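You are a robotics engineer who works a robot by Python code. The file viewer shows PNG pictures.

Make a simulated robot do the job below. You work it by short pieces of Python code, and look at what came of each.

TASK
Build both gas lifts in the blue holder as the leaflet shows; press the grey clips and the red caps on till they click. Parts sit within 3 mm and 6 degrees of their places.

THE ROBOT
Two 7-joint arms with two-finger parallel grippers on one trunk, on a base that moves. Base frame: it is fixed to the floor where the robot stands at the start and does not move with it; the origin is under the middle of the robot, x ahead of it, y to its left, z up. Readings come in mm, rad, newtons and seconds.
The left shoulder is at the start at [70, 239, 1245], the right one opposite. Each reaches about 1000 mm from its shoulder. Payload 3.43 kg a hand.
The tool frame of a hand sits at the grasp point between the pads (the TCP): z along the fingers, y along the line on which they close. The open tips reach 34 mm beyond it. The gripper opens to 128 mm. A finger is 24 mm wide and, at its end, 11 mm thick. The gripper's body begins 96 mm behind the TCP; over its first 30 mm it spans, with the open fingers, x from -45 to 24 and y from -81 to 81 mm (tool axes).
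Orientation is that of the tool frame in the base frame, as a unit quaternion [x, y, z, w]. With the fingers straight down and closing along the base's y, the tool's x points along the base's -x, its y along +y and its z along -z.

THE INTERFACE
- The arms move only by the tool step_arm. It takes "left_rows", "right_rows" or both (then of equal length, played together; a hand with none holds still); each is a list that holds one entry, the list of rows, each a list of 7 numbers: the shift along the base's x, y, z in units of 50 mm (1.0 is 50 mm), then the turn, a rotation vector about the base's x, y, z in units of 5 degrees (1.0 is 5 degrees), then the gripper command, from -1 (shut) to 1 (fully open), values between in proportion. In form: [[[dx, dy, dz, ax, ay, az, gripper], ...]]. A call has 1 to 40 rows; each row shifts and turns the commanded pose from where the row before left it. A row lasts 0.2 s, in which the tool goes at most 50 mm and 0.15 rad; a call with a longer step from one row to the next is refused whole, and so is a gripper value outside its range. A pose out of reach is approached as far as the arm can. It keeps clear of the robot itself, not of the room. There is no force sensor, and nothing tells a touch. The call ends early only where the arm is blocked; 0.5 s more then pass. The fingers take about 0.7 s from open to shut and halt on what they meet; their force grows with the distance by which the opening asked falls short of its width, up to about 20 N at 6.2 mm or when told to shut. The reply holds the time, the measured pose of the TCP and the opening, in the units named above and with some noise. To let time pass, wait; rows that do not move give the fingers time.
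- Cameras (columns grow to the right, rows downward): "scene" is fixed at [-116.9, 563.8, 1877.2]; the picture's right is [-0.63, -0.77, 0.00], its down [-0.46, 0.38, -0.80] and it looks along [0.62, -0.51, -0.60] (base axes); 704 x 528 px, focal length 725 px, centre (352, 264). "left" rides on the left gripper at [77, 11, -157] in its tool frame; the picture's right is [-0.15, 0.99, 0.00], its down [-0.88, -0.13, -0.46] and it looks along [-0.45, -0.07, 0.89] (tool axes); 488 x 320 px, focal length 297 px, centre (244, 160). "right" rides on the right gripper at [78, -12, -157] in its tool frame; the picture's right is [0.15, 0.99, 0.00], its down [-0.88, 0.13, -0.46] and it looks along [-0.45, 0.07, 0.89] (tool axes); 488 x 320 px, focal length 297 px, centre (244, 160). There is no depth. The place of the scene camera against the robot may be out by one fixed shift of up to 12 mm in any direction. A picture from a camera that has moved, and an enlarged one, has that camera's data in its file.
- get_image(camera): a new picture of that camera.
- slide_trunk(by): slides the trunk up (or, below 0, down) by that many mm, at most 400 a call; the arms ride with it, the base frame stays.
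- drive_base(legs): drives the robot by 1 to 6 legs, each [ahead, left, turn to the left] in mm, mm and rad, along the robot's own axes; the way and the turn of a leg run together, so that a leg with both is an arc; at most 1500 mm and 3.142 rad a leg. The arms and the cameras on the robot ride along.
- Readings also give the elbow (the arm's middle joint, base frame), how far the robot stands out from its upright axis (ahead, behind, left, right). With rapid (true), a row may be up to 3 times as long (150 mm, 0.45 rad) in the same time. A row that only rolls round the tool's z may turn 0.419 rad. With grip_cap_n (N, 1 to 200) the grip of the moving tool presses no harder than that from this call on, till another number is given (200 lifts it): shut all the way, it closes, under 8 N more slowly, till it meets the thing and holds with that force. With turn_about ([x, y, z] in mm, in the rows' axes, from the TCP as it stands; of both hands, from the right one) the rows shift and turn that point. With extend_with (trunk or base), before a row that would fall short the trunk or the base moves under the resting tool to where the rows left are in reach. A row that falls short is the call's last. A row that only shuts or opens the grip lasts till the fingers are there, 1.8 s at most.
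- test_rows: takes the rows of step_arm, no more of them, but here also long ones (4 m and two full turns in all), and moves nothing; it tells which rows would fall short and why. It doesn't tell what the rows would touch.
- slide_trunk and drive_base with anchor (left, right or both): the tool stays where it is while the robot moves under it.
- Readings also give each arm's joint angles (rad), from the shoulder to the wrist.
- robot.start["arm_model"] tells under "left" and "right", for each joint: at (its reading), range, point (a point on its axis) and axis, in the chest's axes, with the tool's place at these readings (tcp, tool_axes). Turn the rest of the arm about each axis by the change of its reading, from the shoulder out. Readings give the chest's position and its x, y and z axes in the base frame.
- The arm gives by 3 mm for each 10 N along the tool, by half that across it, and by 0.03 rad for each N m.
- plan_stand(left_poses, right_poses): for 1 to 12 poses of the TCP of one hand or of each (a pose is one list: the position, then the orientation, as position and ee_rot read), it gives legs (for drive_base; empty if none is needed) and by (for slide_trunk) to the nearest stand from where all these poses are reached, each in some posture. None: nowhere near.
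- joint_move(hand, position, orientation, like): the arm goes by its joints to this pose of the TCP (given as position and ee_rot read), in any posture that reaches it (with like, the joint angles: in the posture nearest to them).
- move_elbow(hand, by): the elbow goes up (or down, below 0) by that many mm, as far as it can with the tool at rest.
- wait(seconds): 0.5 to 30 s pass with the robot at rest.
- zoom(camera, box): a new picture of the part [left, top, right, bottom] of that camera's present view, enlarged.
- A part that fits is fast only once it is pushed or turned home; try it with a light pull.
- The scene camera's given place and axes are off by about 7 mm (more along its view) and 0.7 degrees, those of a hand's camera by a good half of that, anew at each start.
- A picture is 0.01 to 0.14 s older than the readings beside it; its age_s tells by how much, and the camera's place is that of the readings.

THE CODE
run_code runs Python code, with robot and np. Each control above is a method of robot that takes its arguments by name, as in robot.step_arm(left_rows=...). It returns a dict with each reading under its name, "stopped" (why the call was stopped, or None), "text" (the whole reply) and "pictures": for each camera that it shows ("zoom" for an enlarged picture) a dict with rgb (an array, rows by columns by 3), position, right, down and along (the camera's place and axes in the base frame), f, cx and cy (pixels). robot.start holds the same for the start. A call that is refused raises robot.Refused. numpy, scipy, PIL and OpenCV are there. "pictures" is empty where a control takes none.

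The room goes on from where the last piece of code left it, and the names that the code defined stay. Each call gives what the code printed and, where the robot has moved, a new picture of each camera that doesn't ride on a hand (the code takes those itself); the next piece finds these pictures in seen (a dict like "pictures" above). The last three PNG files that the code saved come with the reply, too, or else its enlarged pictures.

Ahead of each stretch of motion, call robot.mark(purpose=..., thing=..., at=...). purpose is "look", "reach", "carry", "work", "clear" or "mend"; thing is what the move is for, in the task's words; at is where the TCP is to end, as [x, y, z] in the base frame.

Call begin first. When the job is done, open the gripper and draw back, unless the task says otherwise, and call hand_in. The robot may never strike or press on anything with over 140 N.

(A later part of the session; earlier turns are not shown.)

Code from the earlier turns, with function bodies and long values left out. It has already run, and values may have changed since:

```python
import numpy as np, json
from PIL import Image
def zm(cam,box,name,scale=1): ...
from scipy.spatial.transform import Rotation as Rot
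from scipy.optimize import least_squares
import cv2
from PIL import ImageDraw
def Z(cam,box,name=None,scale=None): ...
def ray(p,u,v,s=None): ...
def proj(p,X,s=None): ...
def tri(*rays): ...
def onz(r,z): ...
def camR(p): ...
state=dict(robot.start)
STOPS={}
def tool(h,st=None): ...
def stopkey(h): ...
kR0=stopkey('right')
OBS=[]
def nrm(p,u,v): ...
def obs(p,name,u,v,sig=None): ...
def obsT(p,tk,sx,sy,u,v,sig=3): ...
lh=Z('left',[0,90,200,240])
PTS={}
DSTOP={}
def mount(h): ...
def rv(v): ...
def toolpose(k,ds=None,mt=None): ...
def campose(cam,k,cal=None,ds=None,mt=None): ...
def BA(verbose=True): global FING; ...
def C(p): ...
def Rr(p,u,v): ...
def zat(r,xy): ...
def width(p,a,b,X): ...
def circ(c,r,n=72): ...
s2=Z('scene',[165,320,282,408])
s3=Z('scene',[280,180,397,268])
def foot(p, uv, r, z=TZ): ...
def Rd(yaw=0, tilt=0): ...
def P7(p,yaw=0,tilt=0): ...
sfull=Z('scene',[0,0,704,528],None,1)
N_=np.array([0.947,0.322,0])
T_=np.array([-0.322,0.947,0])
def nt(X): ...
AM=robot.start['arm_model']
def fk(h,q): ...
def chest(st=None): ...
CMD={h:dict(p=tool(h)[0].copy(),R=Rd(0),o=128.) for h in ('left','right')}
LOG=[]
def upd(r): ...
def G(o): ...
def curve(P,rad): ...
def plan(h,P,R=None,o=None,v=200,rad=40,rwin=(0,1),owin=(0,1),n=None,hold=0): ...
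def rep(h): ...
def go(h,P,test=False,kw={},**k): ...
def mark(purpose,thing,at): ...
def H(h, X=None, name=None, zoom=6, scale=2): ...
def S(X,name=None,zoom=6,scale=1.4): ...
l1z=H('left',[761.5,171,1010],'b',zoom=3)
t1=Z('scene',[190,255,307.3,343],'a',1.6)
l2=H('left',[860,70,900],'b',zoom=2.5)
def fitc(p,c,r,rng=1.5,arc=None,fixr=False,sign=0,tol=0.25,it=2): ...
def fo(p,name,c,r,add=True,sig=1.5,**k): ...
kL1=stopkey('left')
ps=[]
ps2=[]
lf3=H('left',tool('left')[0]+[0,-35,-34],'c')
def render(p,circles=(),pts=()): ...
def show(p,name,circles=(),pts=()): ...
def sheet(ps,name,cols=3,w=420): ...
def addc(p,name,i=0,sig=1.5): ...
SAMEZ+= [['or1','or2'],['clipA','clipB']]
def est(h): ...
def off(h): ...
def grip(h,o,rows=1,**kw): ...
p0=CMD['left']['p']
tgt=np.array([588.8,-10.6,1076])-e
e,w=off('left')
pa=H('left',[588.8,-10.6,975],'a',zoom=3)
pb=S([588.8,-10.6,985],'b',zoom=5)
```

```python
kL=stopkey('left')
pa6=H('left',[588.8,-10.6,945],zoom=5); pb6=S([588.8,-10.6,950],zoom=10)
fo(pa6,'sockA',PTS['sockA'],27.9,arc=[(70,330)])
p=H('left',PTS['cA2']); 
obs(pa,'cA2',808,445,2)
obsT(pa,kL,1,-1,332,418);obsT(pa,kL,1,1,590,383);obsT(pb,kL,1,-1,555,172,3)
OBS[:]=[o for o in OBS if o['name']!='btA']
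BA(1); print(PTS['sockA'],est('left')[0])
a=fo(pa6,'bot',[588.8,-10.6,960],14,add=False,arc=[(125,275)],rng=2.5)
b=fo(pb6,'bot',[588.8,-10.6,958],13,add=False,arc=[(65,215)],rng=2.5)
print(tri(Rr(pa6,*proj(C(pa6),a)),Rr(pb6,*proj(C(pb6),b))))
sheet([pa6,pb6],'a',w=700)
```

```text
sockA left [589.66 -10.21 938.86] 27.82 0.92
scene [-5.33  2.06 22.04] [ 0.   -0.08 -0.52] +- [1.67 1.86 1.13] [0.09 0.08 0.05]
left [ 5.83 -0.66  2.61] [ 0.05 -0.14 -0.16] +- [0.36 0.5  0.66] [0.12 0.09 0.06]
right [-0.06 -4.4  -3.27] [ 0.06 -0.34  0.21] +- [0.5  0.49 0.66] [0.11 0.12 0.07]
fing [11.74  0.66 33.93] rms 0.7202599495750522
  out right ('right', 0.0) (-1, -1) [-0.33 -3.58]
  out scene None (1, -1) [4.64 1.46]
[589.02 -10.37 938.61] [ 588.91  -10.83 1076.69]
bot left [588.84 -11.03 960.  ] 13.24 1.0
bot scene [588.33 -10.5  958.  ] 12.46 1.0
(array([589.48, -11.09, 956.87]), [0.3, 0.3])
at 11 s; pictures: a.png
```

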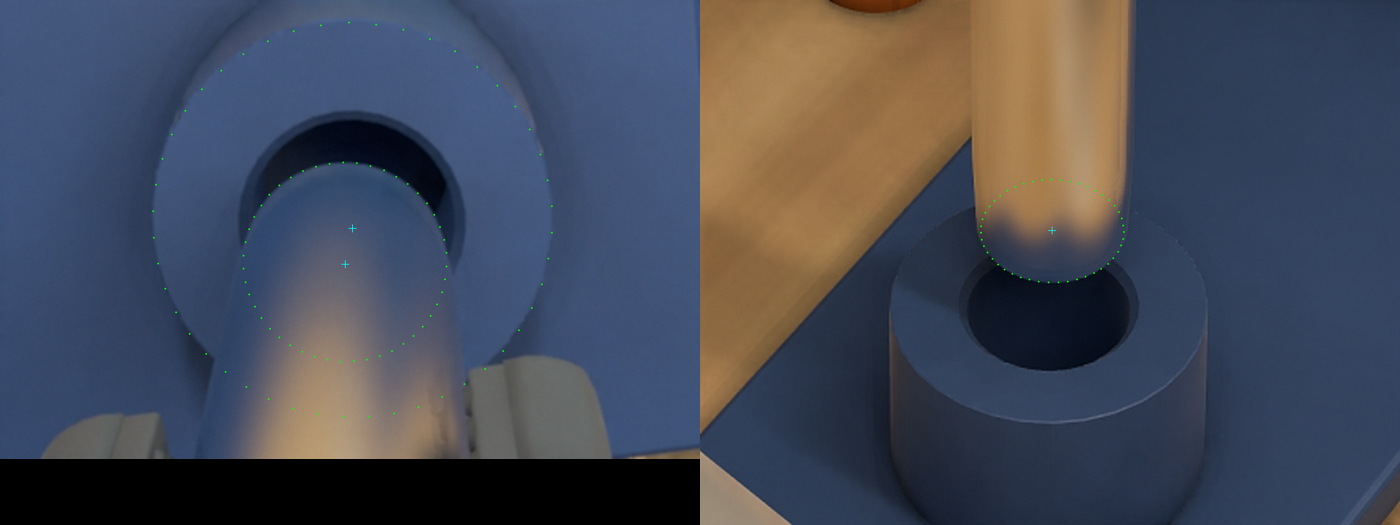

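```python
OBS.pop()
p0=CMD['left']['p']
go('left',[p0+[-0.2,0.5,-12],p0+[-0.2,0.5,-56]],v=60,rad=5)
e,w=off('left'); print(est('left')[0],e,w*1000)
pb=S([588.8,-10.6,985],'b',zoom=5)
```

```text
t=12.3 left at [ 587.7  -10.3 1023.1] err [-2.9   1.05  4.18] rot(mrad) [ 0.33 -1.97  0.  ] open 27.7 elbow [490.9, 319.2, 1255.0] q [1.595, 0.26, -1.56, 1.655, -1.55, 1.581, -1.414] stopped None
[ 587.3   -10.95 1022.87] [-3.31  0.4   3.96] [-1.41 -0.2   1.6 ]
at 12 s; pictures: scene, b.png
```

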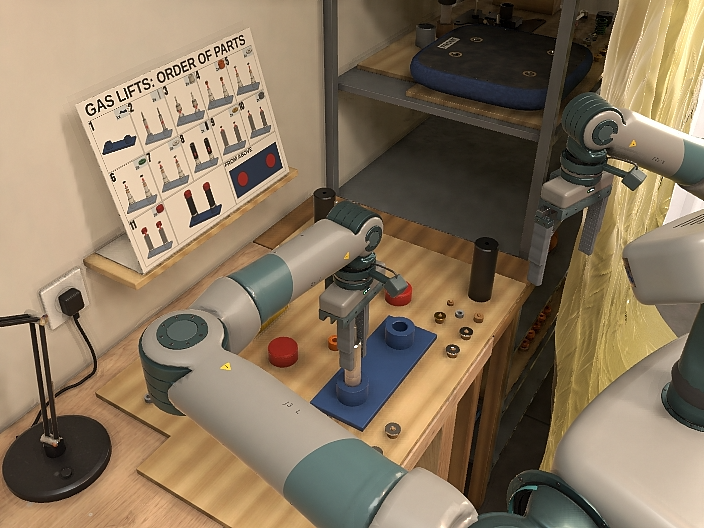

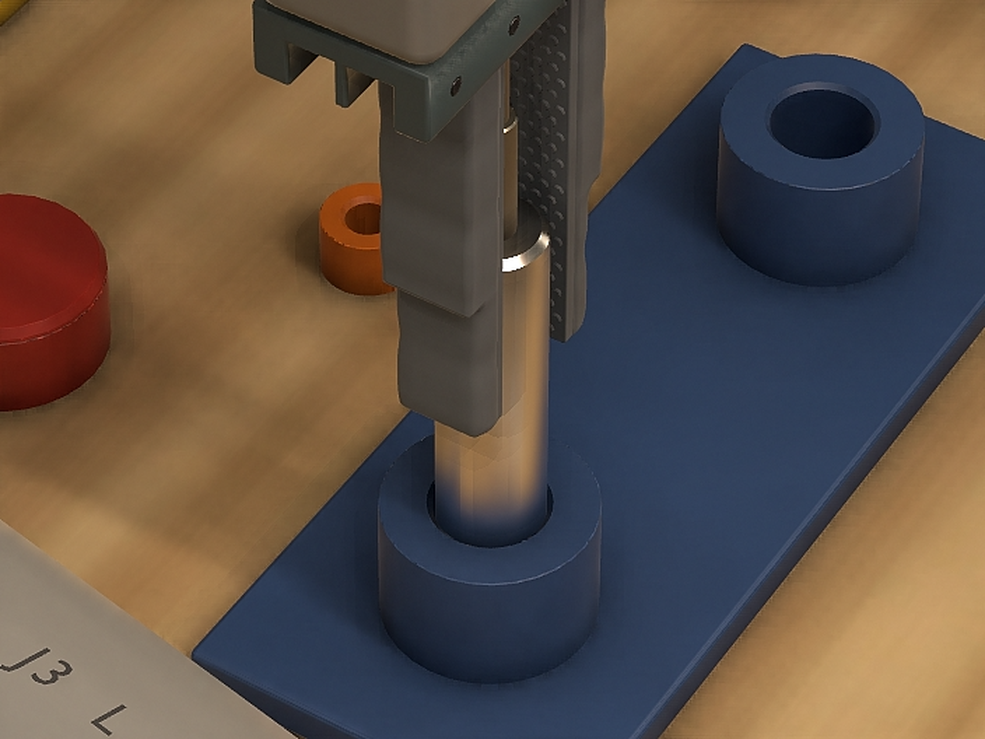

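```python
p0=CMD['left']['p']
mark('work','gas lift cartridge',est('left')[0])
go('left',[p0+[1.0,0.3,-3]],n=2)
e,w=off('left'); print(est('left')[0],e,w*1000)
```

```text
t=12.8 left at [ 588.2  -10.4 1023.1] err [-3.4   0.65  7.18] rot(mrad) [-0.33  1.97  0.  ] open 27.7 elbow [489.1, 314.5, 1256.8] q [1.593, 0.257, -1.56, 1.648, -1.548, 1.583, -1.419] stopped None
[ 587.81  -10.62 1023.19] [-3.79  0.43  7.27] [-0.63  0.96  1.11]
at 13 s; pictures: scene
```

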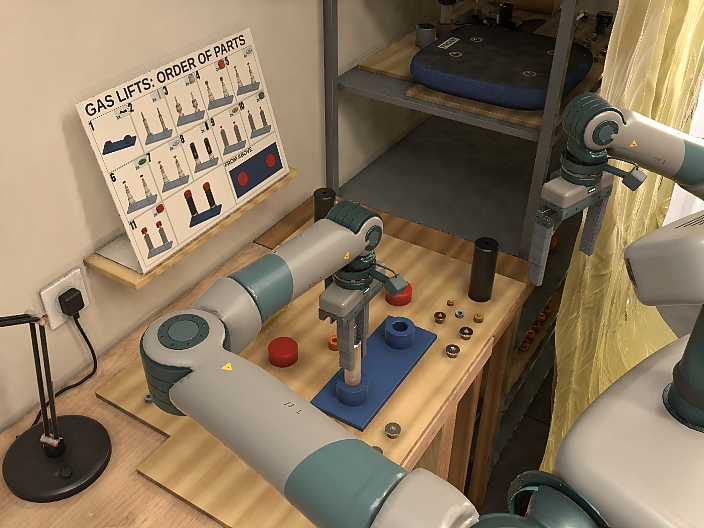

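```python
p0=CMD['left']['p']
mark('clear','gas lift cartridge',[588.5,-10.5,1150])
rows,new=plan('left',[p0+[0,0,5]],o=60,n=3); CMD['left']=new
rows2,new=plan('left',[np.array([588.8,-10.5,1150])-[-1.7,1.1,1.8]],v=200); CMD['left']=new
upd(robot.step_arm(left_rows=[rows+rows2])); rep('left')
kL=stopkey('left')
pa=H('left',[588.8,-10.5,1065],'a',zoom=3)
pb=S([588.8,-10.6,1060],'b',zoom=7)
rc0=H('right',None)
```

```text
t=15.0 left at [ 587.9   -9.8 1149.2] err [-2.6  1.8  1. ] rot(mrad) [1.64 2.3  0.  ] open 60.0 elbow [485.3, 310.7, 1333.2] q [1.763, 0.241, -1.463, 1.585, -1.381, 1.721, -1.442] stopped None
at 15 s; pictures: scene, a.png, b.png
```

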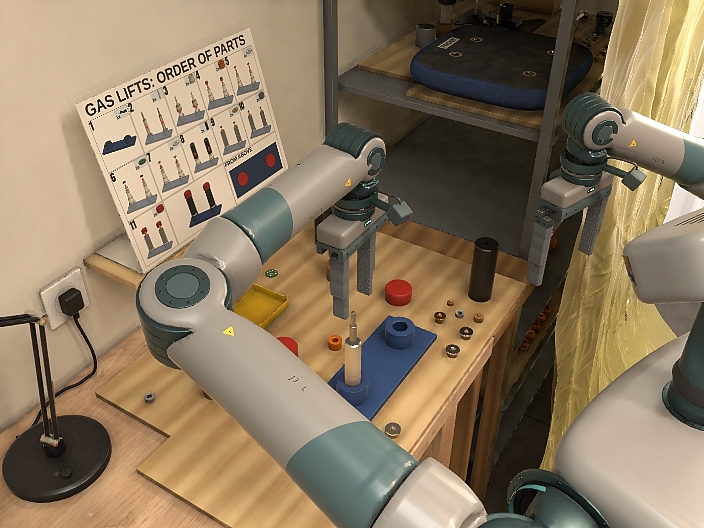

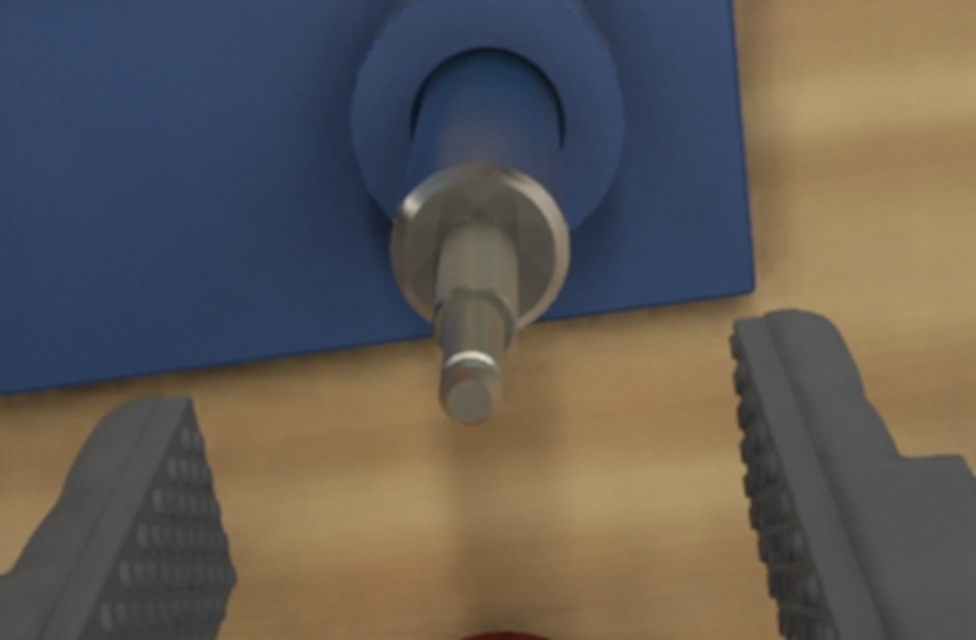

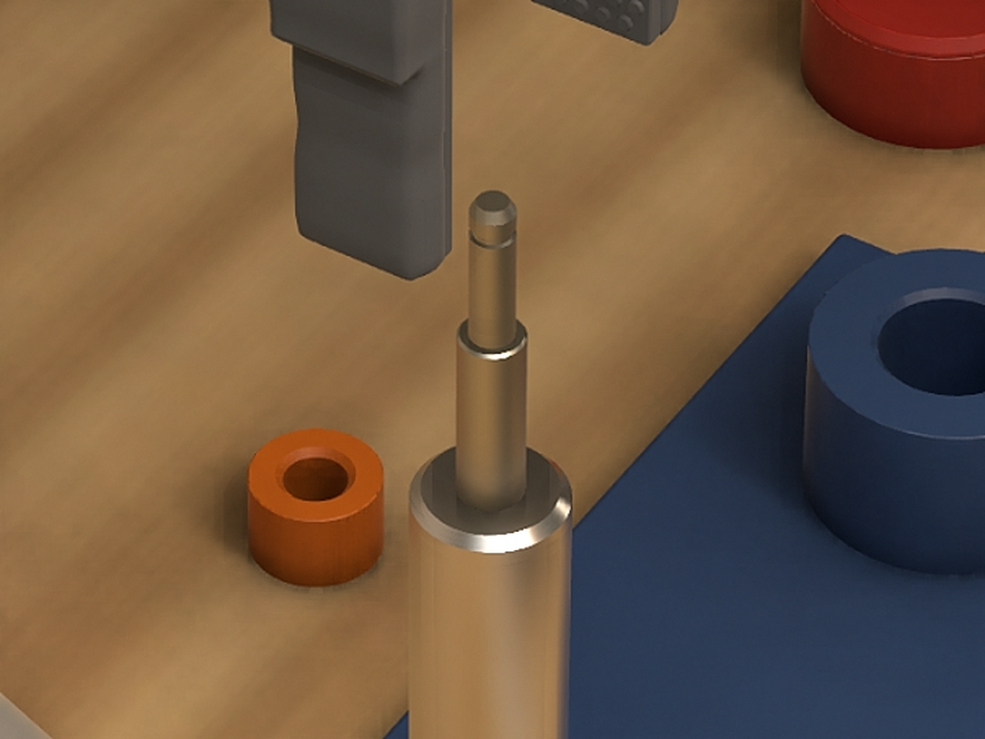

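```python
pa6=H('left',[588.8,-10.5,1065]); 
fo(pa6,'pinA1',[588.8,-10.5,1097.7],2.6,rng=1.2); obs(pb,'pinA1',492,200,1.5)
p2=H('left',PTS['sockA'],zoom=5); fo(p2,'sockA',PTS['sockA'],27.9,arc=[(70,330)])
obs(pa,'cA2',755,292,2); obsT(pa,kL,1,-1,191,396);obsT(pa,kL,1,1,734,320); obsT(pb,kL,1,-1,648,46,2)
ps_=[]
for n,r in [('wA1',13.4),('wA2',13.4),('brA',11.9)]:
    try:
        p=H('left',PTS[n]); q=proj(C(p),PTS[n]); print(n,q)
    except Exception as ex: print(ex)
p=H('left',PTS['or2']); fo(p,'or2',PTS['or2'],13.4,add=False); ps_.append(p)
BA(1)
for n in ['pinA1','sockA','sockB']: print(n,PTS[n])
print(fo(pa6,'bt',[588.8,-10.5,1032],14,add=False), fo(pb,'bt',[588.8,-10.5,1032],14,add=False,arc=[(60,225)]))
print('shoulder',zat(Rr(pb,492,336),PTS['pinA1']),'body',zat(Rr(pb,491,491),PTS['pinA1']),'groove',zat(Rr(pb,492,230),PTS['pinA1']))
sheet([pa6,p2,p],'a')
print('cartB',onz(Rr(s3,540,202),PTS['pinA0'][2]))
```

```text
pinA1 left [ 588.91  -12.28 1097.7 ] 2.76 0.87
sockA left [589.47 -12.04 938.61] 28.01 0.46
wA1 [ 487.96 -171.97]
wA2 [ 487.98 -271.48]
brA [488.06 319.55]
or2 left [718.23 -71.29 908.13] 13.5 0.23
scene [-4.69  1.83 21.94] [-0.01 -0.12 -0.49] +- [1.69 1.86 1.12] [0.09 0.08 0.05]
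left [ 6.01 -0.51  2.66] [ 0.06 -0.1  -0.14] +- [0.34 0.47 0.65] [0.11 0.09 0.06]
right [ 0.38 -4.36 -2.94] [ 0.04 -0.35  0.22] +- [0.48 0.49 0.65] [0.11 0.12 0.07]
fing [11.74  0.64 33.93] rms 0.5976227665796663
  out right ('right', 0.0) (-1, -1) [-0.34 -3.59]
pinA1 [ 589.24  -10.64 1097.02]
sockA [589.28 -10.19 938.45]
sockB [ 643.63 -171.33  938.44]
bt left [ 588.8   -10.55 1032.  ] 13.95 0.88
bt scene [ 588.31   -9.7  1032.  ] 14.04 0.96
[ 588.8   -10.55 1032.  ] [ 588.31   -9.7  1032.  ]
shoulder (np.float64(1067.2228001564708), np.float64(0.17463379217247502)) body (np.float64(1031.8989836861442), np.float64(0.11352655435501015)) groove (np.float64(1090.6771369370651), np.float64(0.32865734958630854))
cartB [ 887.6  -208.17 1085.67]
at 15 s; pictures: a.png
```

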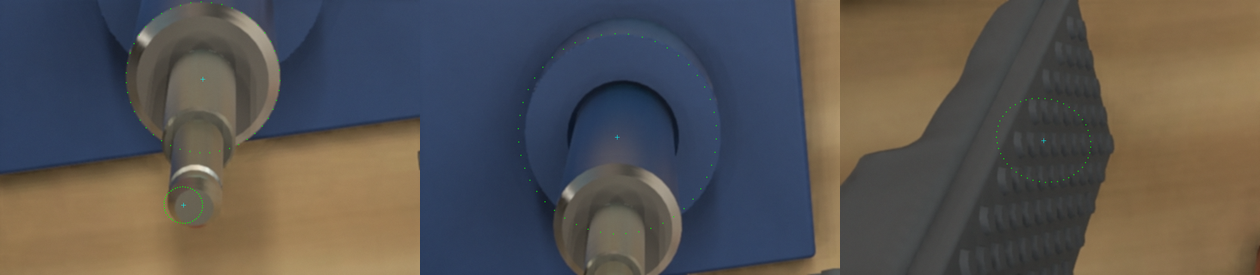

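```python
for k in STOPS:
    if k[0]=='left':
        p,R=toolpose(k,np.zeros(6)); s=STOPS[k]
        print(k,'cam-derived',p,'reading-cam',s['p']-p,Rot.from_matrix(s['R']@R.T).as_rotvec()*1000,'BA',DSTOP.get(k,np.zeros(6))*[1,1,1,1000,1000,1000])
print(STOPS[kL]['pc'],pa['position'],pa6['position'],p2['position'],robot.get_image(camera='left')['pictures']['left']['position'])
print(rc0['position'],STOPS[kR0]['pc'],rc0['along'],STOPS[kR0]['Rc'][:,2])
print([ (l['time'],l['right_position'],l['right_ee_rot']) for l in LOG])
```

```text
('left', 0.0) cam-derived [ 496.89  164.96 1173.31] reading-cam [-0.39 -0.76 -0.31] [1.15 0.74 1.83] BA [-0.04 -0.28  0.05 -0.3  -1.01 -0.5 ]
('left', 3.7) cam-derived [ 760.04  172.69 1135.58] reading-cam [ 0.26 -0.19  1.02] [-0.43  1.31  0.6 ] BA [ 0.12  0.01  0.11 -0.21 -0.07  0.18]
('left', 6.0) cam-derived [ 760.84  169.75 1011.15] reading-cam [ 0.06 -0.35 -0.65] [ 0.55 -1.28  2.52] BA [0. 0. 0. 0. 0. 0.]
('left', 7.1) cam-derived [ 760.18  169.16 1011.24] reading-cam [ 0.42  0.54 -0.44] [-0.52  1.34 -0.43] BA [0. 0. 0. 0. 0. 0.]
('left', 10.6) cam-derived [ 589.08  -10.41 1076.73] reading-cam [-0.68 -1.09  0.27] [-1.6  -0.78 -2.14] BA [-0.09 -0.29 -0.06 -0.72  0.34  0.14]
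('left', 12.3) cam-derived [ 587.24  -10.74 1022.85] reading-cam [0.46 0.44 0.25] [ 1.77 -1.84 -1.44] BA [0. 0. 0. 0. 0. 0.]
('left', 12.8) cam-derived [ 587.69  -10.45 1023.18] reading-cam [ 0.51  0.05 -0.08] [ 0.38  1.12 -1.15] BA [0. 0. 0. 0. 0. 0.]
('left', 15.0) cam-derived [ 588.76  -11.   1149.26] reading-cam [-0.86  1.2  -0.06] [-0.57 -0.73  0.21] BA [ 0.07  1.2  -0.08  0.66  0.83  0.1 ]
[ 512.1  -26.8 1307. ] [ 512.1  -26.8 1307. ] [ 512.1  -26.8 1307. ] [ 512.1  -26.8 1307. ] [ 512.1  -26.8 1307. ]
[ 366.4 -362.7 1305.6] [ 366.1 -362.5 1305.7] [ 0.45  0.07 -0.89] [ 0.45  0.07 -0.89]
[(3.7, [443.8, -350.7, 1148.8], [0.0, 1.0, 0.001, -0.001]), (6.0, [443.9, -350.8, 1148.8], [0.0, 1.0, 0.001, -0.001]), (7.1, [443.9, -350.6, 1148.8], [0.0, 1.0, 0.001, -0.001]), (10.6, [444.0, -350.7, 1148.8], [0.0, 1.0, 0.001, -0.001]), (12.3, [443.4, -350.8, 1149.0], [0.0, 1.0, 0.001, -0.001]), (12.8, [443.4, -350.4, 1149.4], [0.0, 1.0, 0.001, -0.001]), (15.0, [444.2, -349.9, 1148.4], [0.0, 1.0, 0.001, -0.001])]
at 15 s; pictures: none, as the robot has not moved
```

```python
def toolpose(k,ds=None,mt=None):
    s=STOPS[k]; t,Rm=mount(s['h']) if mt is None else mt
    R=s['Rc']@Rm.T; p=s['pc']-R@t
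    p=0.5*(p+s['p']); R=rv(0.35*cv2.Rodrigues(s['R']@R.T)[0].ravel())@R
    if ds is None: ds=DSTOP.get(k,np.zeros(6))
    return p+ds[:3],rv(ds[3:])@R
PN=[0.4,0.001]
BA(1)
for n in ['pinA1','sockA','sockB']: print(n,PTS[n])
mark('reach','second gas lift cartridge',[887.6,-208.2,1011])
upd(robot.move_elbow(hand='right',by=290)); rep('right'); print(state['stands out'],state['chest position'])
```

```text
scene [-3.04  2.09 21.31] [ 0.01 -0.18 -0.47] +- [1.86 1.97 1.3 ] [0.09 0.09 0.06]
left [ 5.96 -0.74  2.51] [-0.01 -0.09 -0.12] +- [0.35 0.47 0.66] [0.11 0.09 0.06]
right [ 0.51 -4.55 -3.08] [-0.01 -0.38  0.21] +- [0.48 0.49 0.65] [0.11 0.12 0.07]
fing [11.75  0.68 33.93] rms 0.5960331246207216
  out right ('right', 0.0) (-1, -1) [-0.3  -3.66]
pinA1 [ 588.85  -10.74 1097.41]
sockA [589.25 -10.43 938.47]
sockB [ 643.75 -171.57  938.47]
t=18.3 right at [ 444.2 -350.3 1148.2] err [ 0.4  0.3 -0.8] rot(mrad) [2. 0. 0.] open 128.2 elbow [206.2, -584.6, 1462.8] q [2.688, 0.976, -2.553, 2.208, -1.107, 1.304, -2.264] stopped None
[636.0, 299.0, 375.0, 673.0] [5.6, -1.5, 1244.7]
at 18 s; pictures: scene
```

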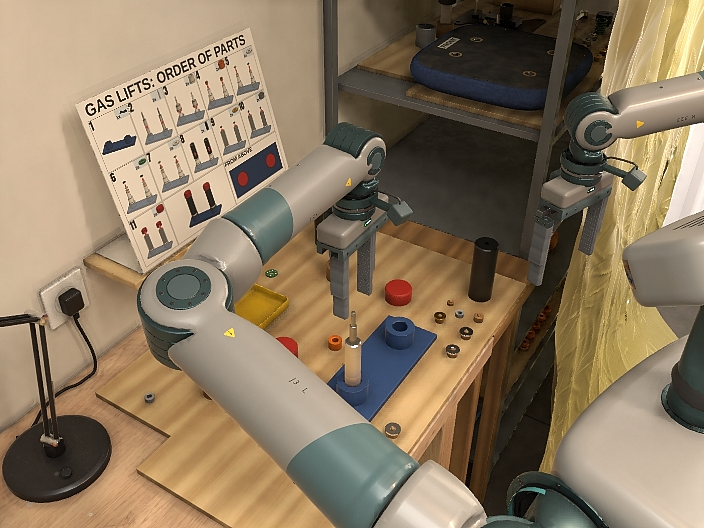

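```python
def ik(h,p,R,q0,c,Rc,fix=None):
    lo,hi=np.array(AM[h]['range']).T; pl=Rc.T@(np.asarray(p,float)-c); Rl=Rc.T@R
    def f(q):
        a,b,_=fk(h,q); r=[*(a-pl),*(300*cv2.Rodrigues(b@Rl.T)[0].ravel())]
        r+=list(0.5*(q-q0)) if fix is None else [300*(q[2]-fix)]
        return r
    s=least_squares(f,np.clip(q0,lo+0.011,hi-0.011),bounds=(lo+0.01,hi-0.01),max_nfev=60)
    pts=fk(h,s.x)[2]; return s.x,np.linalg.norm(s.fun[:6]),c+pts@Rc.T
def B(n,t,z): return N_*n+T_*t+[0,0,z]
def tcp_from_tip(X,yaw,tilt,back=34): return np.asarray(X,float)-Rd(yaw,tilt).apply([0,0,back])
poses={'sockB_hi':(B(554,-370,1116),19,0),'sockB':(B(554,-370,1060),19,0),'wB2':(B(454,-460,898),19,0),'clipB':(B(492,-512,893),19,0),'tube1':(B(484,-596,970),0,0),'tube1_hi':(B(484,-596,1000),0,0),'tube1_t30':(B(484,-596,970),-30,30),'cartB':(B(775,-485,1100),19,0),'tube2':(B(869,-581,970),10,25),'g2':(B(899,-416,892),19,35)}
for (n0,t0,hd,dz) in [(110,40,18.8,0),(110,40,18.8,150)]:
    c=B(n0,t0,1244+dz); Rc=Rot.from_euler('z',hd,degrees=True).as_matrix(); print('stand',n0,t0,hd,dz)
    for nm,(X,yaw,tilt) in poses.items():
        out=[]
        for j3 in (-2.5,-1.57,-0.9,-0.4):
            q,er,pts=ik('right',tcp_from_tip(X,yaw,tilt),Rd(yaw,tilt).as_matrix(),np.array([1.6-(j3+1)*0.7,0.8,j3,1.8,-1.3,1.7,-2.0]),c,Rc,fix=j3)
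            out.append(str(tuple(int(a) for a in nt(pts[3]))) if er<2 else '-')
        print(' ',nm,*out)
```

```text
stand 110 40 18.8 0
  sockB_hi (290, -580, 1407) (321, -599, 1299) - -
  sockB (300, -587, 1380) (316, -604, 1276) (333, -597, 1212) -
  wB2 (160, -625, 1194) (171, -628, 1246) (180, -627, 1275) (221, -610, 1362)
  clipB (178, -627, 1212) (185, -628, 1243) (190, -628, 1260) (206, -623, 1304)
  tube1 (162, -615, 1138) (148, -627, 1246) (153, -624, 1301) -
  tube1_hi (173, -615, 1140) (149, -627, 1243) (148, -624, 1297) -
  tube1_t30 - (86, -618, 1262) (135, -600, 1392) -
  cartB - (447, -527, 1302) - -
  tube2 (441, -526, 1330) (419, -552, 1232) (423, -540, 1162) -
  g2 (480, -495, 1309) (436, -535, 1185) (422, -516, 1093) (424, -464, 1016)
stand 110 40 18.8 150
  sockB_hi (321, -591, 1491) (312, -606, 1392) (313, -600, 1328) -
  sockB (338, -589, 1471) (314, -605, 1371) (306, -598, 1306) (304, -570, 1221)
  wB2 (248, -622, 1381) (225, -624, 1355) (212, -623, 1338) (192, -619, 1310)
  clipB (261, -620, 1386) (234, -622, 1352) (219, -621, 1330) (198, -616, 1295)
  tube1 (170, -627, 1361) (183, -628, 1391) (192, -628, 1408) (222, -622, 1452)
  tube1_hi (156, -625, 1345) (172, -628, 1397) (185, -627, 1424) -
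  tube1_t30 (113, -620, 1341) (161, -628, 1408) (192, -626, 1440) -
  cartB (462, -502, 1497) (441, -536, 1384) (446, -520, 1303) -
  tube2 - (435, -531, 1314) - -
  g2 (517, -457, 1360) (451, -499, 1259) (418, -479, 1178) -
at 18 s; pictures: none, as the robot has not moved
```

```python
c0=H('right',None); c0z=Z('right',[0,0,244,160]); c0z['key']=c0['key']
go('right',[[505,-315,1150]],o=100)
c1=H('right',None); c1z=Z('right',[0,0,244,160]); c1z['key']=c1['key']
def enh(p):
    g=cv2.cvtColor(p['rgb'],cv2.COLOR_RGB2GRAY); return cv2.createCLAHE(4,(6,6)).apply(g)
Image.fromarray(np.vstack([enh(c0z),enh(c1z)])).resize((732,960),Image.LANCZOS).save('a.png')
print(state['stands out'])
```

```text
t=20.3 right at [ 503.  -314.1 1149.4] err [-2.   0.9 -0.6] rot(mrad) [2. 2. 0.] open 99.9 elbow [272.2, -559.6, 1443.0] q [2.416, 0.906, -2.276, 2.056, -1.131, 1.367, -2.217] stopped None
[636.0, 299.0, 376.0, 648.0]
at 20 s; pictures: scene, a.png
```

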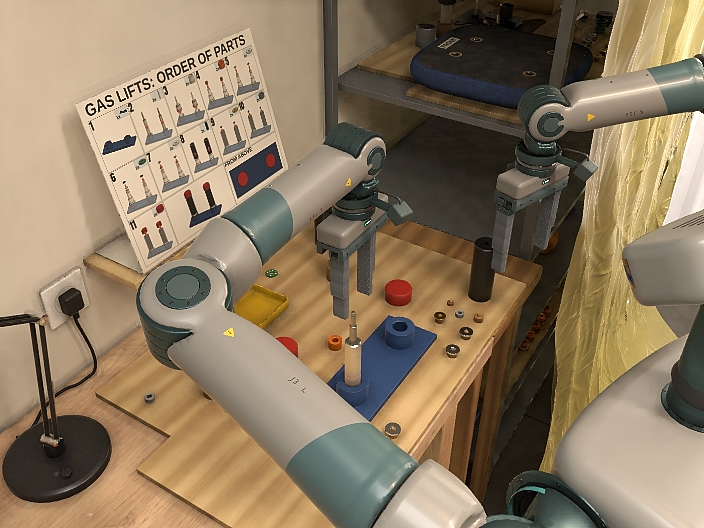

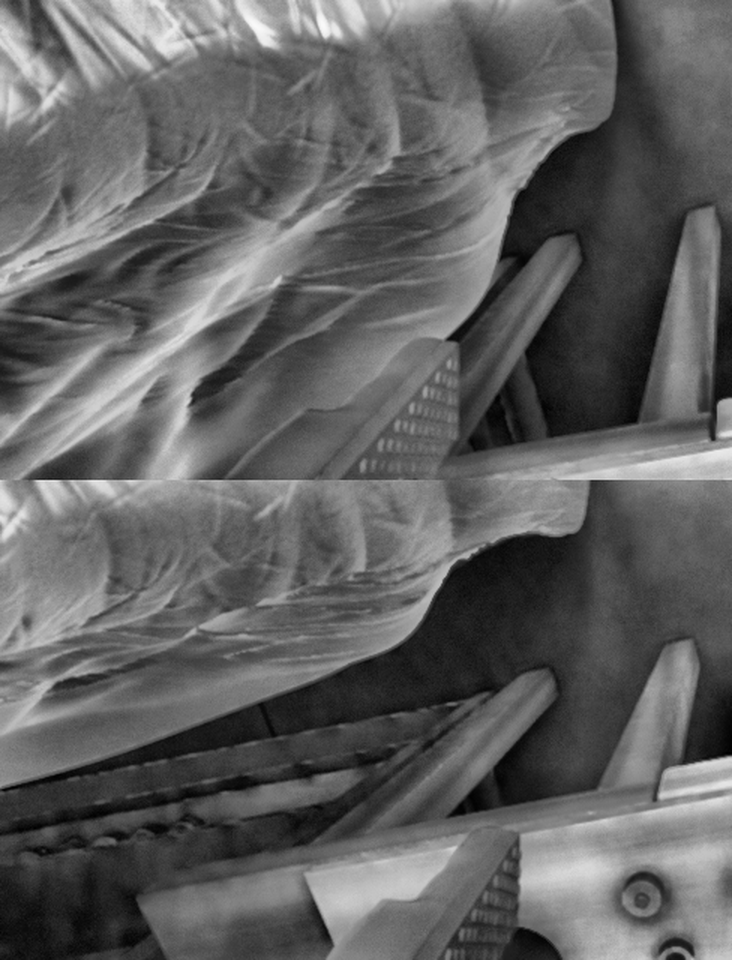

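```python
k_=2/1.5
for a,b in [((280,278),(197,149)),((190,403),(48,208)),((397,152),(364,88)),((146,170),(106,108)),((610,118),(578,53)),((487,145),(451,80))]:
    X,e=tri(Rr(c0z,a[0]*k_,a[1]*k_),Rr(c1z,b[0]*k_,b[1]*k_)); print(X,nt(X),e,proj(C(sfull),X))
# outline in the second view against the scene outline
sil=[(578,53),(451,82),(410,160),(260,222),(0,306)]
for uv in [(552,420),(556,370),(556,310),(565,250),(575,215),(585,180)]:
    r=Rr(sfull,*uv); best=None
    for z in range(300,1300,5):
        X=onz(r,z); q=proj(C(c1z),X,1.5)
        if -600<q[0]<578:
            v=np.interp(q[0],[-600,0,260,410,451,578],[500,306,222,160,82,53])
            if best is None or abs(v-q[1])<best[0]: best=(abs(v-q[1]),X,q)
    print(uv,best[1],nt(best[1]),best[2],round(best[0],1))
```

```text
[ 510.2  -581.78  842.86] [ 296. -715.  843.] [0.84, 0.84] [580.86 312.34]
[ 498.88 -529.54 1025.5 ] [ 302. -662. 1026.] [0.79, 0.79] [587.19 255.35]
[ 531.8  -706.    284.95] [ 276. -840.  285.] [2.22, 2.22] [562.85 445.43]
[ 590.87 -983.21  277.46] [  243. -1121.   277.] [1.83, 1.83] [605.06 388.1 ]
[ 465.61 -481.24  294.09] [ 286. -606.  294.] [0.2, 0.2] [528.34 504.42]
[ 507.16 -603.53  318.75] [ 286. -735.  319.] [0.16, 0.16] [548.04 462.56]
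(552, 420) [ 483.94 -526.39  560.  ] [ 289. -654.  560.] [463.87  79.08] 0.0
(556, 370) [ 455.66 -439.9   800.  ] [ 290. -563.  800.] [507.7   69.43] 0.4
(556, 310) [ 493.11 -451.85  930.  ] [ 321. -587.  930.] [403.34 179.12] 16.4
(565, 250) [ 465.21 -389.71 1120.  ] [ 315. -519. 1120.] [400.91 223.41] 59.7
(575, 215) [ 444.43 -361.76 1215.  ] [ 304. -486. 1215.] [363.17 239.3 ] 59.9
(585, 180) [ 429.28 -342.44 1295.  ] [ 296. -463. 1295.] [-321.94  528.16] 118.1
at 20 s; pictures: none, as the robot has not moved
```

```python
mark('reach','white sleeve',[688.5,152,1060])
go('left',[[625,50,1150],[690,151,1060]],o=70,rad=70)
tg=B(115,130,0)[:2]; th=np.radians(18.8); al=Rot.from_euler('z',-th/2).apply([*tg,0])[:2]/np.sinc(th/2/np.pi); print(tg,al)
mark('reach','second gas lift cartridge',[887.6,-208.2,1011])
r=upd(robot.drive_base(legs=[[float(al[0]),float(al[1]),float(th)]],anchor='both')); print(r['text'])
```

```text
t=23.4 left at [ 688.7  150.8 1060.8] err [-1.3 -0.2  0.8] rot(mrad) [-1.97 -0.33 -1.97] open 68.6 elbow [465.0, 409.4, 1270.7] q [1.634, 0.482, -1.531, 1.438, -1.525, 1.644, -1.852] stopped None
[ 67.05 160.14] [ 92.72 147.7 ]
time: 26.3
left_position: [687.8, 153.2, 1061.0]
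left_ee_rot: [-0.165, 0.986, 0.001, 0.001]
left_opening: 68.6
left_joint angles: [1.637, 0.089, -1.52, 1.332, -1.525, 1.641, -1.758]
left_elbow: [488.0, 427.7, 1273.0]
right_position: [503.5, -312.9, 1151.1]
right_ee_rot: [-0.002, 1.0, 0.001, -0.001]
right_opening: 99.9
right_joint angles: [2.726, 1.529, -2.293, 2.208, -1.271, 1.89, -2.241]
right_elbow: [276.4, -543.0, 1274.8]
trunk travel left (down, up): [-724.0, 216.0]
robot x, y, heading: [49.6, 90.1, 0.189]
stands out: [690.0, 299.0, 311.0, 744.0]
chest position: [49.9, 90.9, 1243.4]
chest axes: [[0.9811, 0.1933, -0.0033], [-0.1933, 0.9811, 0.0022], [0.0036, -0.0015, 1.0]]
cut short: leg 1
at 26 s; pictures: scene
```

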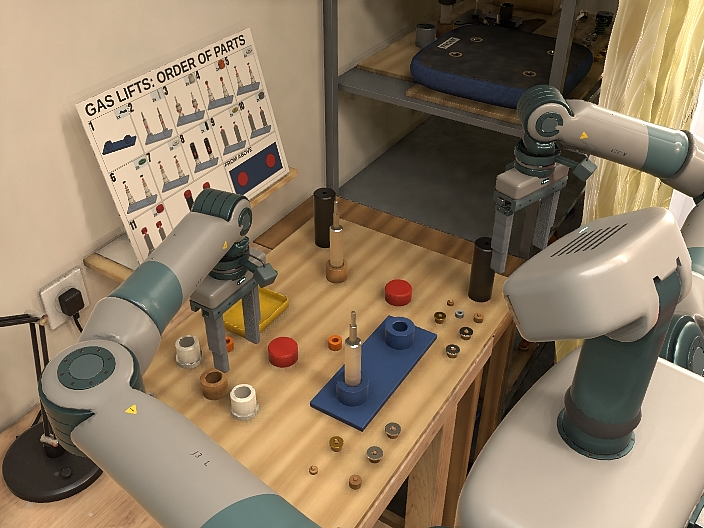

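```python
print(repr(r['stopped']),[k for k in r.keys()])
for h in ('left','right'):
    p,R=est(h); print(h,p,p-CMD[h]['p'])
go('right',[[700,-220,1150]],test=True)
go('right',[[887,-208,1135]],R=Rd(19),test=True)
```

```text
None ['stopped', 'text', 'time', 'left_position', 'left_ee_rot', 'left_opening', 'left_joint angles', 'left_elbow', 'right_position', 'right_ee_rot', 'right_opening', 'right_joint angles', 'right_elbow', 'trunk travel left (down, up)', 'robot x, y, heading', 'stands out', 'chest position', 'chest axes', 'cut short', 'pictures']
left [ 687.67  152.72 1061.36] [-2.33  1.72  1.36]
right [ 503.68 -312.72 1150.89] [-1.32  2.28  0.89]
every row is in reach
right hand would fall short: row 13, 14, 15 (row 13: joint 7 at its end (1 is at the shoulder); short by 20.0 mm and 0.017 rad; another posture of the arm reaches the last pose; with extend_with the robot looks for a place from which the rows are in reach)
at 26 s; pictures: scene
```

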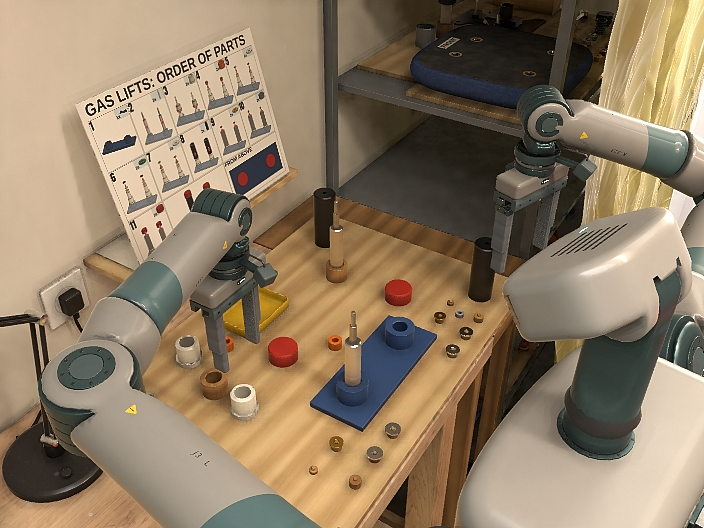

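```python
x,y,a0=state['robot x, y, heading']; d=np.array([*(tg-[x,y]),0]); dth=th-a0
al=Rot.from_euler('z',-(a0+dth/2)).apply(d)[:2]; print(al,dth)
r=upd(robot.drive_base(legs=[[float(al[0]),float(al[1]),float(dth)]],anchor='left')); print(r['text'])
```

```text
[34.77 63.25] 0.13912189937493397
time: 28.6
left_position: [687.3, 151.0, 1060.5]
left_ee_rot: [-0.164, 0.987, 0.002, 0.0]
left_opening: 68.6
left_joint angles: [1.646, -0.232, -1.518, 1.115, -1.522, 1.635, -1.794]
left_elbow: [481.1, 420.5, 1275.7]
right_position: [571.7, -176.3, 1151.1]
right_ee_rot: [-0.07, 0.998, 0.001, -0.002]
right_opening: 99.9
right_joint angles: [2.726, 1.525, -2.293, 2.208, -1.271, 1.888, -2.238]
right_elbow: [382.4, -433.0, 1274.8]
trunk travel left (down, up): [-724.0, 216.0]
robot x, y, heading: [58.8, 162.8, 0.333]
stands out: [634.0, 299.0, 307.0, 745.0]
chest position: [67.9, 160.6, 1244.2]
chest axes: [[0.9453, 0.3263, -0.0032], [-0.3262, 0.9453, 0.0035], [0.0042, -0.0022, 1.0]]
at 29 s; pictures: scene
```

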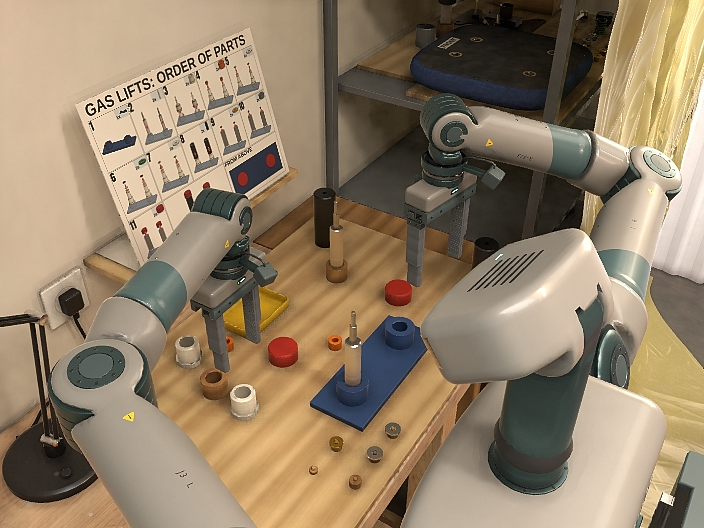

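```python
for h in ('left','right'):
    p,R=est(h); CMD[h]['p']=p.copy(); CMD[h]['R']=Rot.from_matrix(R); print(h,p,Rot.from_matrix(R).as_euler('zyx',degrees=True))
c,Rc=chest()
poses={'sockA_hi':(B(554,-200,1150),[0,19,-19],0),'sockA_lo':(B(554,-200,960),[0,19],0),'sockB_hi':(B(554,-370,1150),[0,-19],0),'sockB_lo':(B(554,-370,960),[0],0),
'wA2':(B(455,-110,898),[0,19,40],0),'wA2_hi':(B(455,-110,960),[19],0),'wA1':(B(455,-170,898),[19],0),'brA':(B(520,-95,898),[19],0),'wB2':(B(454,-460,898),[0,-19],0),'clipB':(B(492,-512,893),[-19],0),'tube1':(B(484,-596,970),[-19],0),
'cartB':(B(775,-485,1100),[0,-10],0),'tube2':(B(869,-581,970),[-10,0],30),'g2':(B(899,-416,892),[0,10,19],35),'g1':(B(923,-238,892),[10,19,30,45],35),'sl1':(B(701,-76,905),[19],0),'sl2':(B(870,-116,905),[10,19],25),'clipA':(B(859,-4,893),[19],20),'sockA_t35':(B(554,-200,1110),[19],35),'sockB_t35':(B(554,-370,1110),[0],35),'sockB_t30':(B(554,-370,1190),[-10],30)}
for nm,(X,yaws,tilt) in poses.items():
    for yaw in yaws:
        q,er,pts=ik('right',tcp_from_tip(X,yaw,tilt),Rd(yaw,tilt).as_matrix(),np.array([1.6,0.8,-1.5,1.8,-1.4,1.6,-2.2]),c,Rc)
        print(nm,yaw,tilt,q,round(er,1),nt(pts[3]))
```

```text
left [ 687.46  150.9  1060.84] [ 161.15   -0.09 -179.78]
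right [ 572.62 -176.06 1150.4 ] [ 171.9    -0.18 -179.95]
sockA_hi 0 0 [ 1.98  1.12 -1.52  2.17 -1.18  1.8  -1.7 ] 0.0 [ 384. -478. 1330.]
sockA_hi 19 0 [ 1.97  1.12 -1.51  2.17 -1.18  1.81 -2.03] 0.0 [ 384. -478. 1329.]
sockA_hi -19 0 [ 1.96  1.12 -1.51  2.17 -1.19  1.81 -1.37] 0.0 [ 384. -478. 1328.]
sockA_lo 0 0 [ 1.49  1.17 -1.52  2.29 -1.61  1.58 -1.69] 0.0 [ 380. -490. 1229.]
sockA_lo 19 0 [ 1.49  1.17 -1.52  2.29 -1.61  1.58 -2.02] 0.0 [ 380. -490. 1229.]
sockB_hi 0 0 [ 1.94  1.39 -1.48  1.96 -1.33  1.96 -2.19] 0.0 [ 285. -523. 1285.]
sockB_hi -19 0 [ 1.97  1.39 -1.51  1.96 -1.33  1.96 -1.86] 0.0 [ 284. -523. 1287.]
sockB_lo 0 0 [ 1.52  1.48 -1.56  2.07 -1.59  1.54 -2.22] 0.0 [ 257. -531. 1240.]
wA2 0 0 [ 2.03  0.73 -2.5   2.5  -1.8   0.94 -1.14] 24.9 [ 492. -380. 1367.]
wA2 19 0 [ 2.03  0.74 -2.5   2.5  -1.8   0.94 -1.47] 24.9 [ 492. -380. 1366.]
wA2 40 0 [ 2.05  0.72 -2.52  2.5  -1.81  0.92 -1.83] 24.9 [ 493. -375. 1373.]
wA2_hi 19 0 [ 2.25  0.73 -2.51  2.5  -1.52  0.93 -1.64] 32.5 [ 459. -379. 1431.]
wA1 19 0 [ 2.09  0.99 -2.56  2.5  -1.8   1.03 -1.71] 19.6 [ 416. -455. 1344.]
brA 19 0 [ 1.38  0.92 -1.61  2.41 -1.79  1.53 -1.65] 0.0 [ 464. -428. 1187.]
wB2 0 0 [ 1.38  1.76 -1.63  2.08 -1.67  1.33 -2.48] 0.0 [ 135. -535. 1250.]
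wB2 -19 0 [ 1.38  1.76 -1.63  2.08 -1.67  1.33 -2.15] 0.0 [ 135. -535. 1250.]
clipB -19 0 [ 1.39  1.69 -1.63  1.86 -1.62  1.33 -2.31] 0.0 [ 165. -537. 1244.]
tube1 -19 0 [ 1.74  1.73 -1.72  1.64 -1.6   1.6  -2.56] 0.0 [ 151. -537. 1232.]
cartB 0 0 [ 1.8   0.97 -1.62  0.93 -1.55  1.77 -2.85] 0.0 [ 447. -442. 1304.]
cartB -10 0 [ 1.8   0.97 -1.6   0.93 -1.56  1.77 -2.67] 0.0 [ 447. -442. 1303.]
tube2 -10 30 [ 1.59  1.07 -1.73  1.02 -1.76  0.99 -2.59] 0.0 [ 419. -467. 1242.]
tube2 0 30 [ 1.57  1.09 -1.69  0.99 -1.64  0.96 -2.86] 0.0 [ 412. -472. 1238.]
g2 0 35 [ 1.44  1.   -1.73  1.36 -2.09  0.87 -2.2 ] 0.0 [ 439. -451. 1205.]
g2 10 35 [ 1.37  1.04 -1.62  1.33 -1.98  0.81 -2.5 ] 0.0 [ 425. -459. 1193.]
g2 19 35 [ 1.37  1.05 -1.62  1.28 -1.81  0.75 -2.8 ] 0.0 [ 419. -463. 1194.]
g1 10 35 [ 1.6   0.78 -2.    1.48 -2.12  0.84 -1.96] 0.0 [ 509. -387. 1241.]
g1 19 35 [ 1.63  0.81 -2.03  1.47 -2.03  0.72 -2.17] 0.0 [ 501. -397. 1246.]
g1 30 35 [ 1.59  0.85 -1.97  1.43 -1.86  0.64 -2.55] 0.0 [ 489. -409. 1235.]
g1 45 35 [ 1.63  0.86 -2.05  1.38 -1.57  0.54 -2.99] 15.0 [ 486. -412. 1245.]
sl1 19 0 [ 1.45  0.72 -1.58  1.83 -1.69  1.51 -2.03] 0.0 [ 525. -364. 1200.]
sl2 10 25 [ 1.51  0.67 -1.74  1.6  -2.04  1.2  -1.92] 0.0 [ 539. -347. 1218.]
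sl2 19 25 [ 1.71  0.65 -2.05  1.61 -1.9   0.94 -2.02] 0.0 [ 541. -343. 1278.]
clipA 19 20 [ 1.62  0.45 -1.92  1.53 -1.85  1.09 -1.95] 0.0 [ 582. -267. 1253.]
sockA_t35 19 35 [ 2.8   1.22 -2.56  2.5  -1.66  1.18 -1.96] 49.7 [ 265. -504. 1390.]
sockB_t35 0 35 [ 1.84  1.69 -1.48  2.48 -1.85  1.55 -2.05] 0.0 [ 165. -537. 1240.]
sockB_t30 -10 30 [ 1.97  1.5  -1.33  2.34 -1.63  1.87 -1.89] 0.0 [ 237. -533. 1273.]
at 29 s; pictures: none, as the robot has not moved
```

```python
poses={'sockA_hi':(B(554,-200,1150),[19],0),'sockB_hi':(B(554,-370,1150),[0],0),
'wA2':(B(455,-110,898),[19],0),'wA2_hi':(B(460,-110,950),[19],0),'mid':(B(510,-150,1080),[19],0),'wA1':(B(455,-170,898),[19],0),'wA1_hi':(B(455,-170,950),[19],0),'tube1':(B(484,-596,970),[-19],0),
'cartB':(B(775,-485,975),[0],0),'tube2':(B(869,-581,970),[-10],30),'g2':(B(899,-416,892),[10,19],35),'g1':(B(923,-238,892),[19,30],35),'sl2':(B(870,-116,905),[19],25),'clipA':(B(859,-4,893),[19],20),'sockA_t35':(B(554,-200,1110),[19,50,70,90],35),'sockB_t35':(B(554,-370,1110),[19,40],35),'sockA_t20':(B(554,-200,1110),[19,50],20),'sockB_t30':(B(554,-370,1190),[-10,19],30)}
for dz in (150,):
  for nm,(X,yaws,tilt) in poses.items():
    for yaw in yaws:
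        q,er,pts=ik('right',tcp_from_tip(X,yaw,tilt),Rd(yaw,tilt).as_matrix(),np.array([1.4,0.8,-1.5,1.8,-1.4,1.6,-2.2]),c+[0,0,dz],Rc)
        print(nm,yaw,tilt,q,round(er,1),nt(pts[3]))
for X in (B(560,180,1180),B(600,150,1180)):
    q,er,pts=ik('left',X,Rd(19).as_matrix(),np.array(state['left_joint angles']),c+[0,0,150],Rc); print(q,er,nt(pts[3]))
```

```text
sockA_hi 19 0 [ 1.53  1.17 -1.44  2.29 -1.52  1.65 -2.02] 0.0 [ 381. -489. 1390.]
sockB_hi 0 0 [ 1.57  1.48 -1.49  2.06 -1.54  1.64 -2.22] 0.0 [ 258. -531. 1395.]
wA2 19 0 [ 0.95  0.96 -1.66  2.38 -2.25  1.44 -1.65] 0.0 [ 405. -438. 1232.]
wA2_hi 19 0 [ 1.05  0.98 -1.62  2.46 -2.13  1.51 -1.63] 0.0 [ 416. -443. 1259.]
mid 19 0 [ 1.37  1.09 -1.49  2.45 -1.7   1.58 -1.79] 0.0 [ 407. -472. 1351.]
wA1 19 0 [ 0.95  1.12 -1.65  2.37 -2.24  1.34 -1.8 ] 0.0 [ 357. -479. 1265.]
wA1_hi 19 0 [ 1.02  1.16 -1.59  2.46 -2.12  1.42 -1.79] 0.0 [ 356. -486. 1287.]
tube1 -19 0 [ 1.29  1.64 -1.75  1.56 -1.55  1.12 -2.57] 0.0 [ 185. -538. 1387.]
cartB 0 0 [ 1.31  0.95 -1.54  0.9  -1.58  1.34 -2.86] 0.0 [ 450. -437. 1324.]
tube2 -10 30 [ 1.29  0.97 -1.68  0.85 -1.74  0.74 -2.61] 0.0 [ 441. -443. 1317.]
g2 10 35 [ 1.34  0.87 -2.05  1.08 -1.92  0.4  -2.35] 0.0 [ 472. -414. 1310.]
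g2 19 35 [ 1.09  0.91 -1.54  1.03 -1.8   0.52 -2.9 ] 0.0 [ 441. -425. 1262.]
g1 19 35 [ 1.14  0.74 -1.61  1.24 -2.27  0.69 -2.29] 0.0 [ 490. -372. 1252.]
g1 30 35 [ 1.19  0.76 -1.7   1.19 -2.02  0.54 -2.63] 0.0 [ 491. -379. 1266.]
sl2 19 25 [ 1.24  0.63 -1.7   1.43 -2.2   0.97 -2.1 ] 0.0 [ 527. -333. 1271.]
clipA 19 20 [ 1.33  0.4  -1.87  1.34 -2.06  0.98 -1.97] 0.0 [ 576. -244. 1289.]
sockA_t35 19 35 [ 2.21  1.28 -2.56  2.5  -2.31  1.01 -1.74] 60.6 [ 314. -513. 1455.]
sockA_t35 50 35 [ 2.32  1.6  -2.56  2.5  -2.03  0.89 -2.66] 10.5 [ 206. -537. 1376.]
sockA_t35 70 35 [ 2.3   1.53 -2.56  2.46 -1.87  0.81 -2.99] 29.7 [ 230. -535. 1397.]
sockA_t35 90 35 [ 2.19  1.33 -2.56  2.47 -1.99  0.71 -2.99] 95.7 [ 299. -519. 1442.]
sockB_t35 19 35 [ 1.42  1.82 -1.68  2.41 -2.16  0.9  -2.36] 0.0 [ 110. -532. 1400.]
sockB_t35 40 35 [ 0.57  1.92 -1.05  2.26 -1.72  0.44 -2.99] 0.0 [ 134. -521. 1501.]
sockA_t20 19 20 [ 2.28  1.13 -2.56  2.5  -2.    1.07 -1.74] 15.1 [ 352. -488. 1502.]
sockA_t20 50 20 [ 1.35  1.41 -1.44  2.47 -1.84  1.24 -2.59] 0.0 [ 282. -526. 1375.]
sockB_t30 -10 30 [ 1.56  1.63 -1.45  2.48 -1.99  1.53 -1.79] 0.0 [ 192. -538. 1397.]
sockB_t30 19 30 [ 1.53  1.79 -1.43  2.38 -1.8   1.21 -2.5 ] 0.0 [ 124. -534. 1400.]
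[ 1.66  0.42 -1.61  2.16 -1.51  1.52 -1.4 ] 0.0005454859341290568 [ 583.  517. 1430.]
[ 1.63  0.35 -1.58  2.   -1.52  1.55 -1.49] 0.00028419739703434933 [ 593.  488. 1420.]
at 29 s; pictures: none, as the robot has not moved
```

```python
mark('reach','second gas lift cartridge',[887.6,-208.2,1011])
P=[[760,-195,1150],[887.6,-208.2,1136]]
go('right',P,R=Rd(-8),o=70,rad=100,test=True)
go('right',P,R=Rd(-8),o=70,rad=100)
e,w=off('right'); print(est('right')[0],e,w*1000)
r1=H('right',None,'a')
pa=H('right',[887.6,-208.2,1045],'b')
```

```text
every row is in reach
t=31.7 right at [ 888.5 -209.4 1135.6] err [ 0.9 -1.2 -0.4] rot(mrad) [ 0.    0.   -0.42] open 70.9 elbow [548.5, -273.8, 1352.6] q [2.047, 0.953, -2.103, 0.981, -1.278, 1.607, -2.709] stopped None
[ 888.73 -209.42 1135.34] [ 1.13 -1.22 -0.66] [-1.28  0.06  0.77]
at 32 s; pictures: scene, a.png, b.png
```

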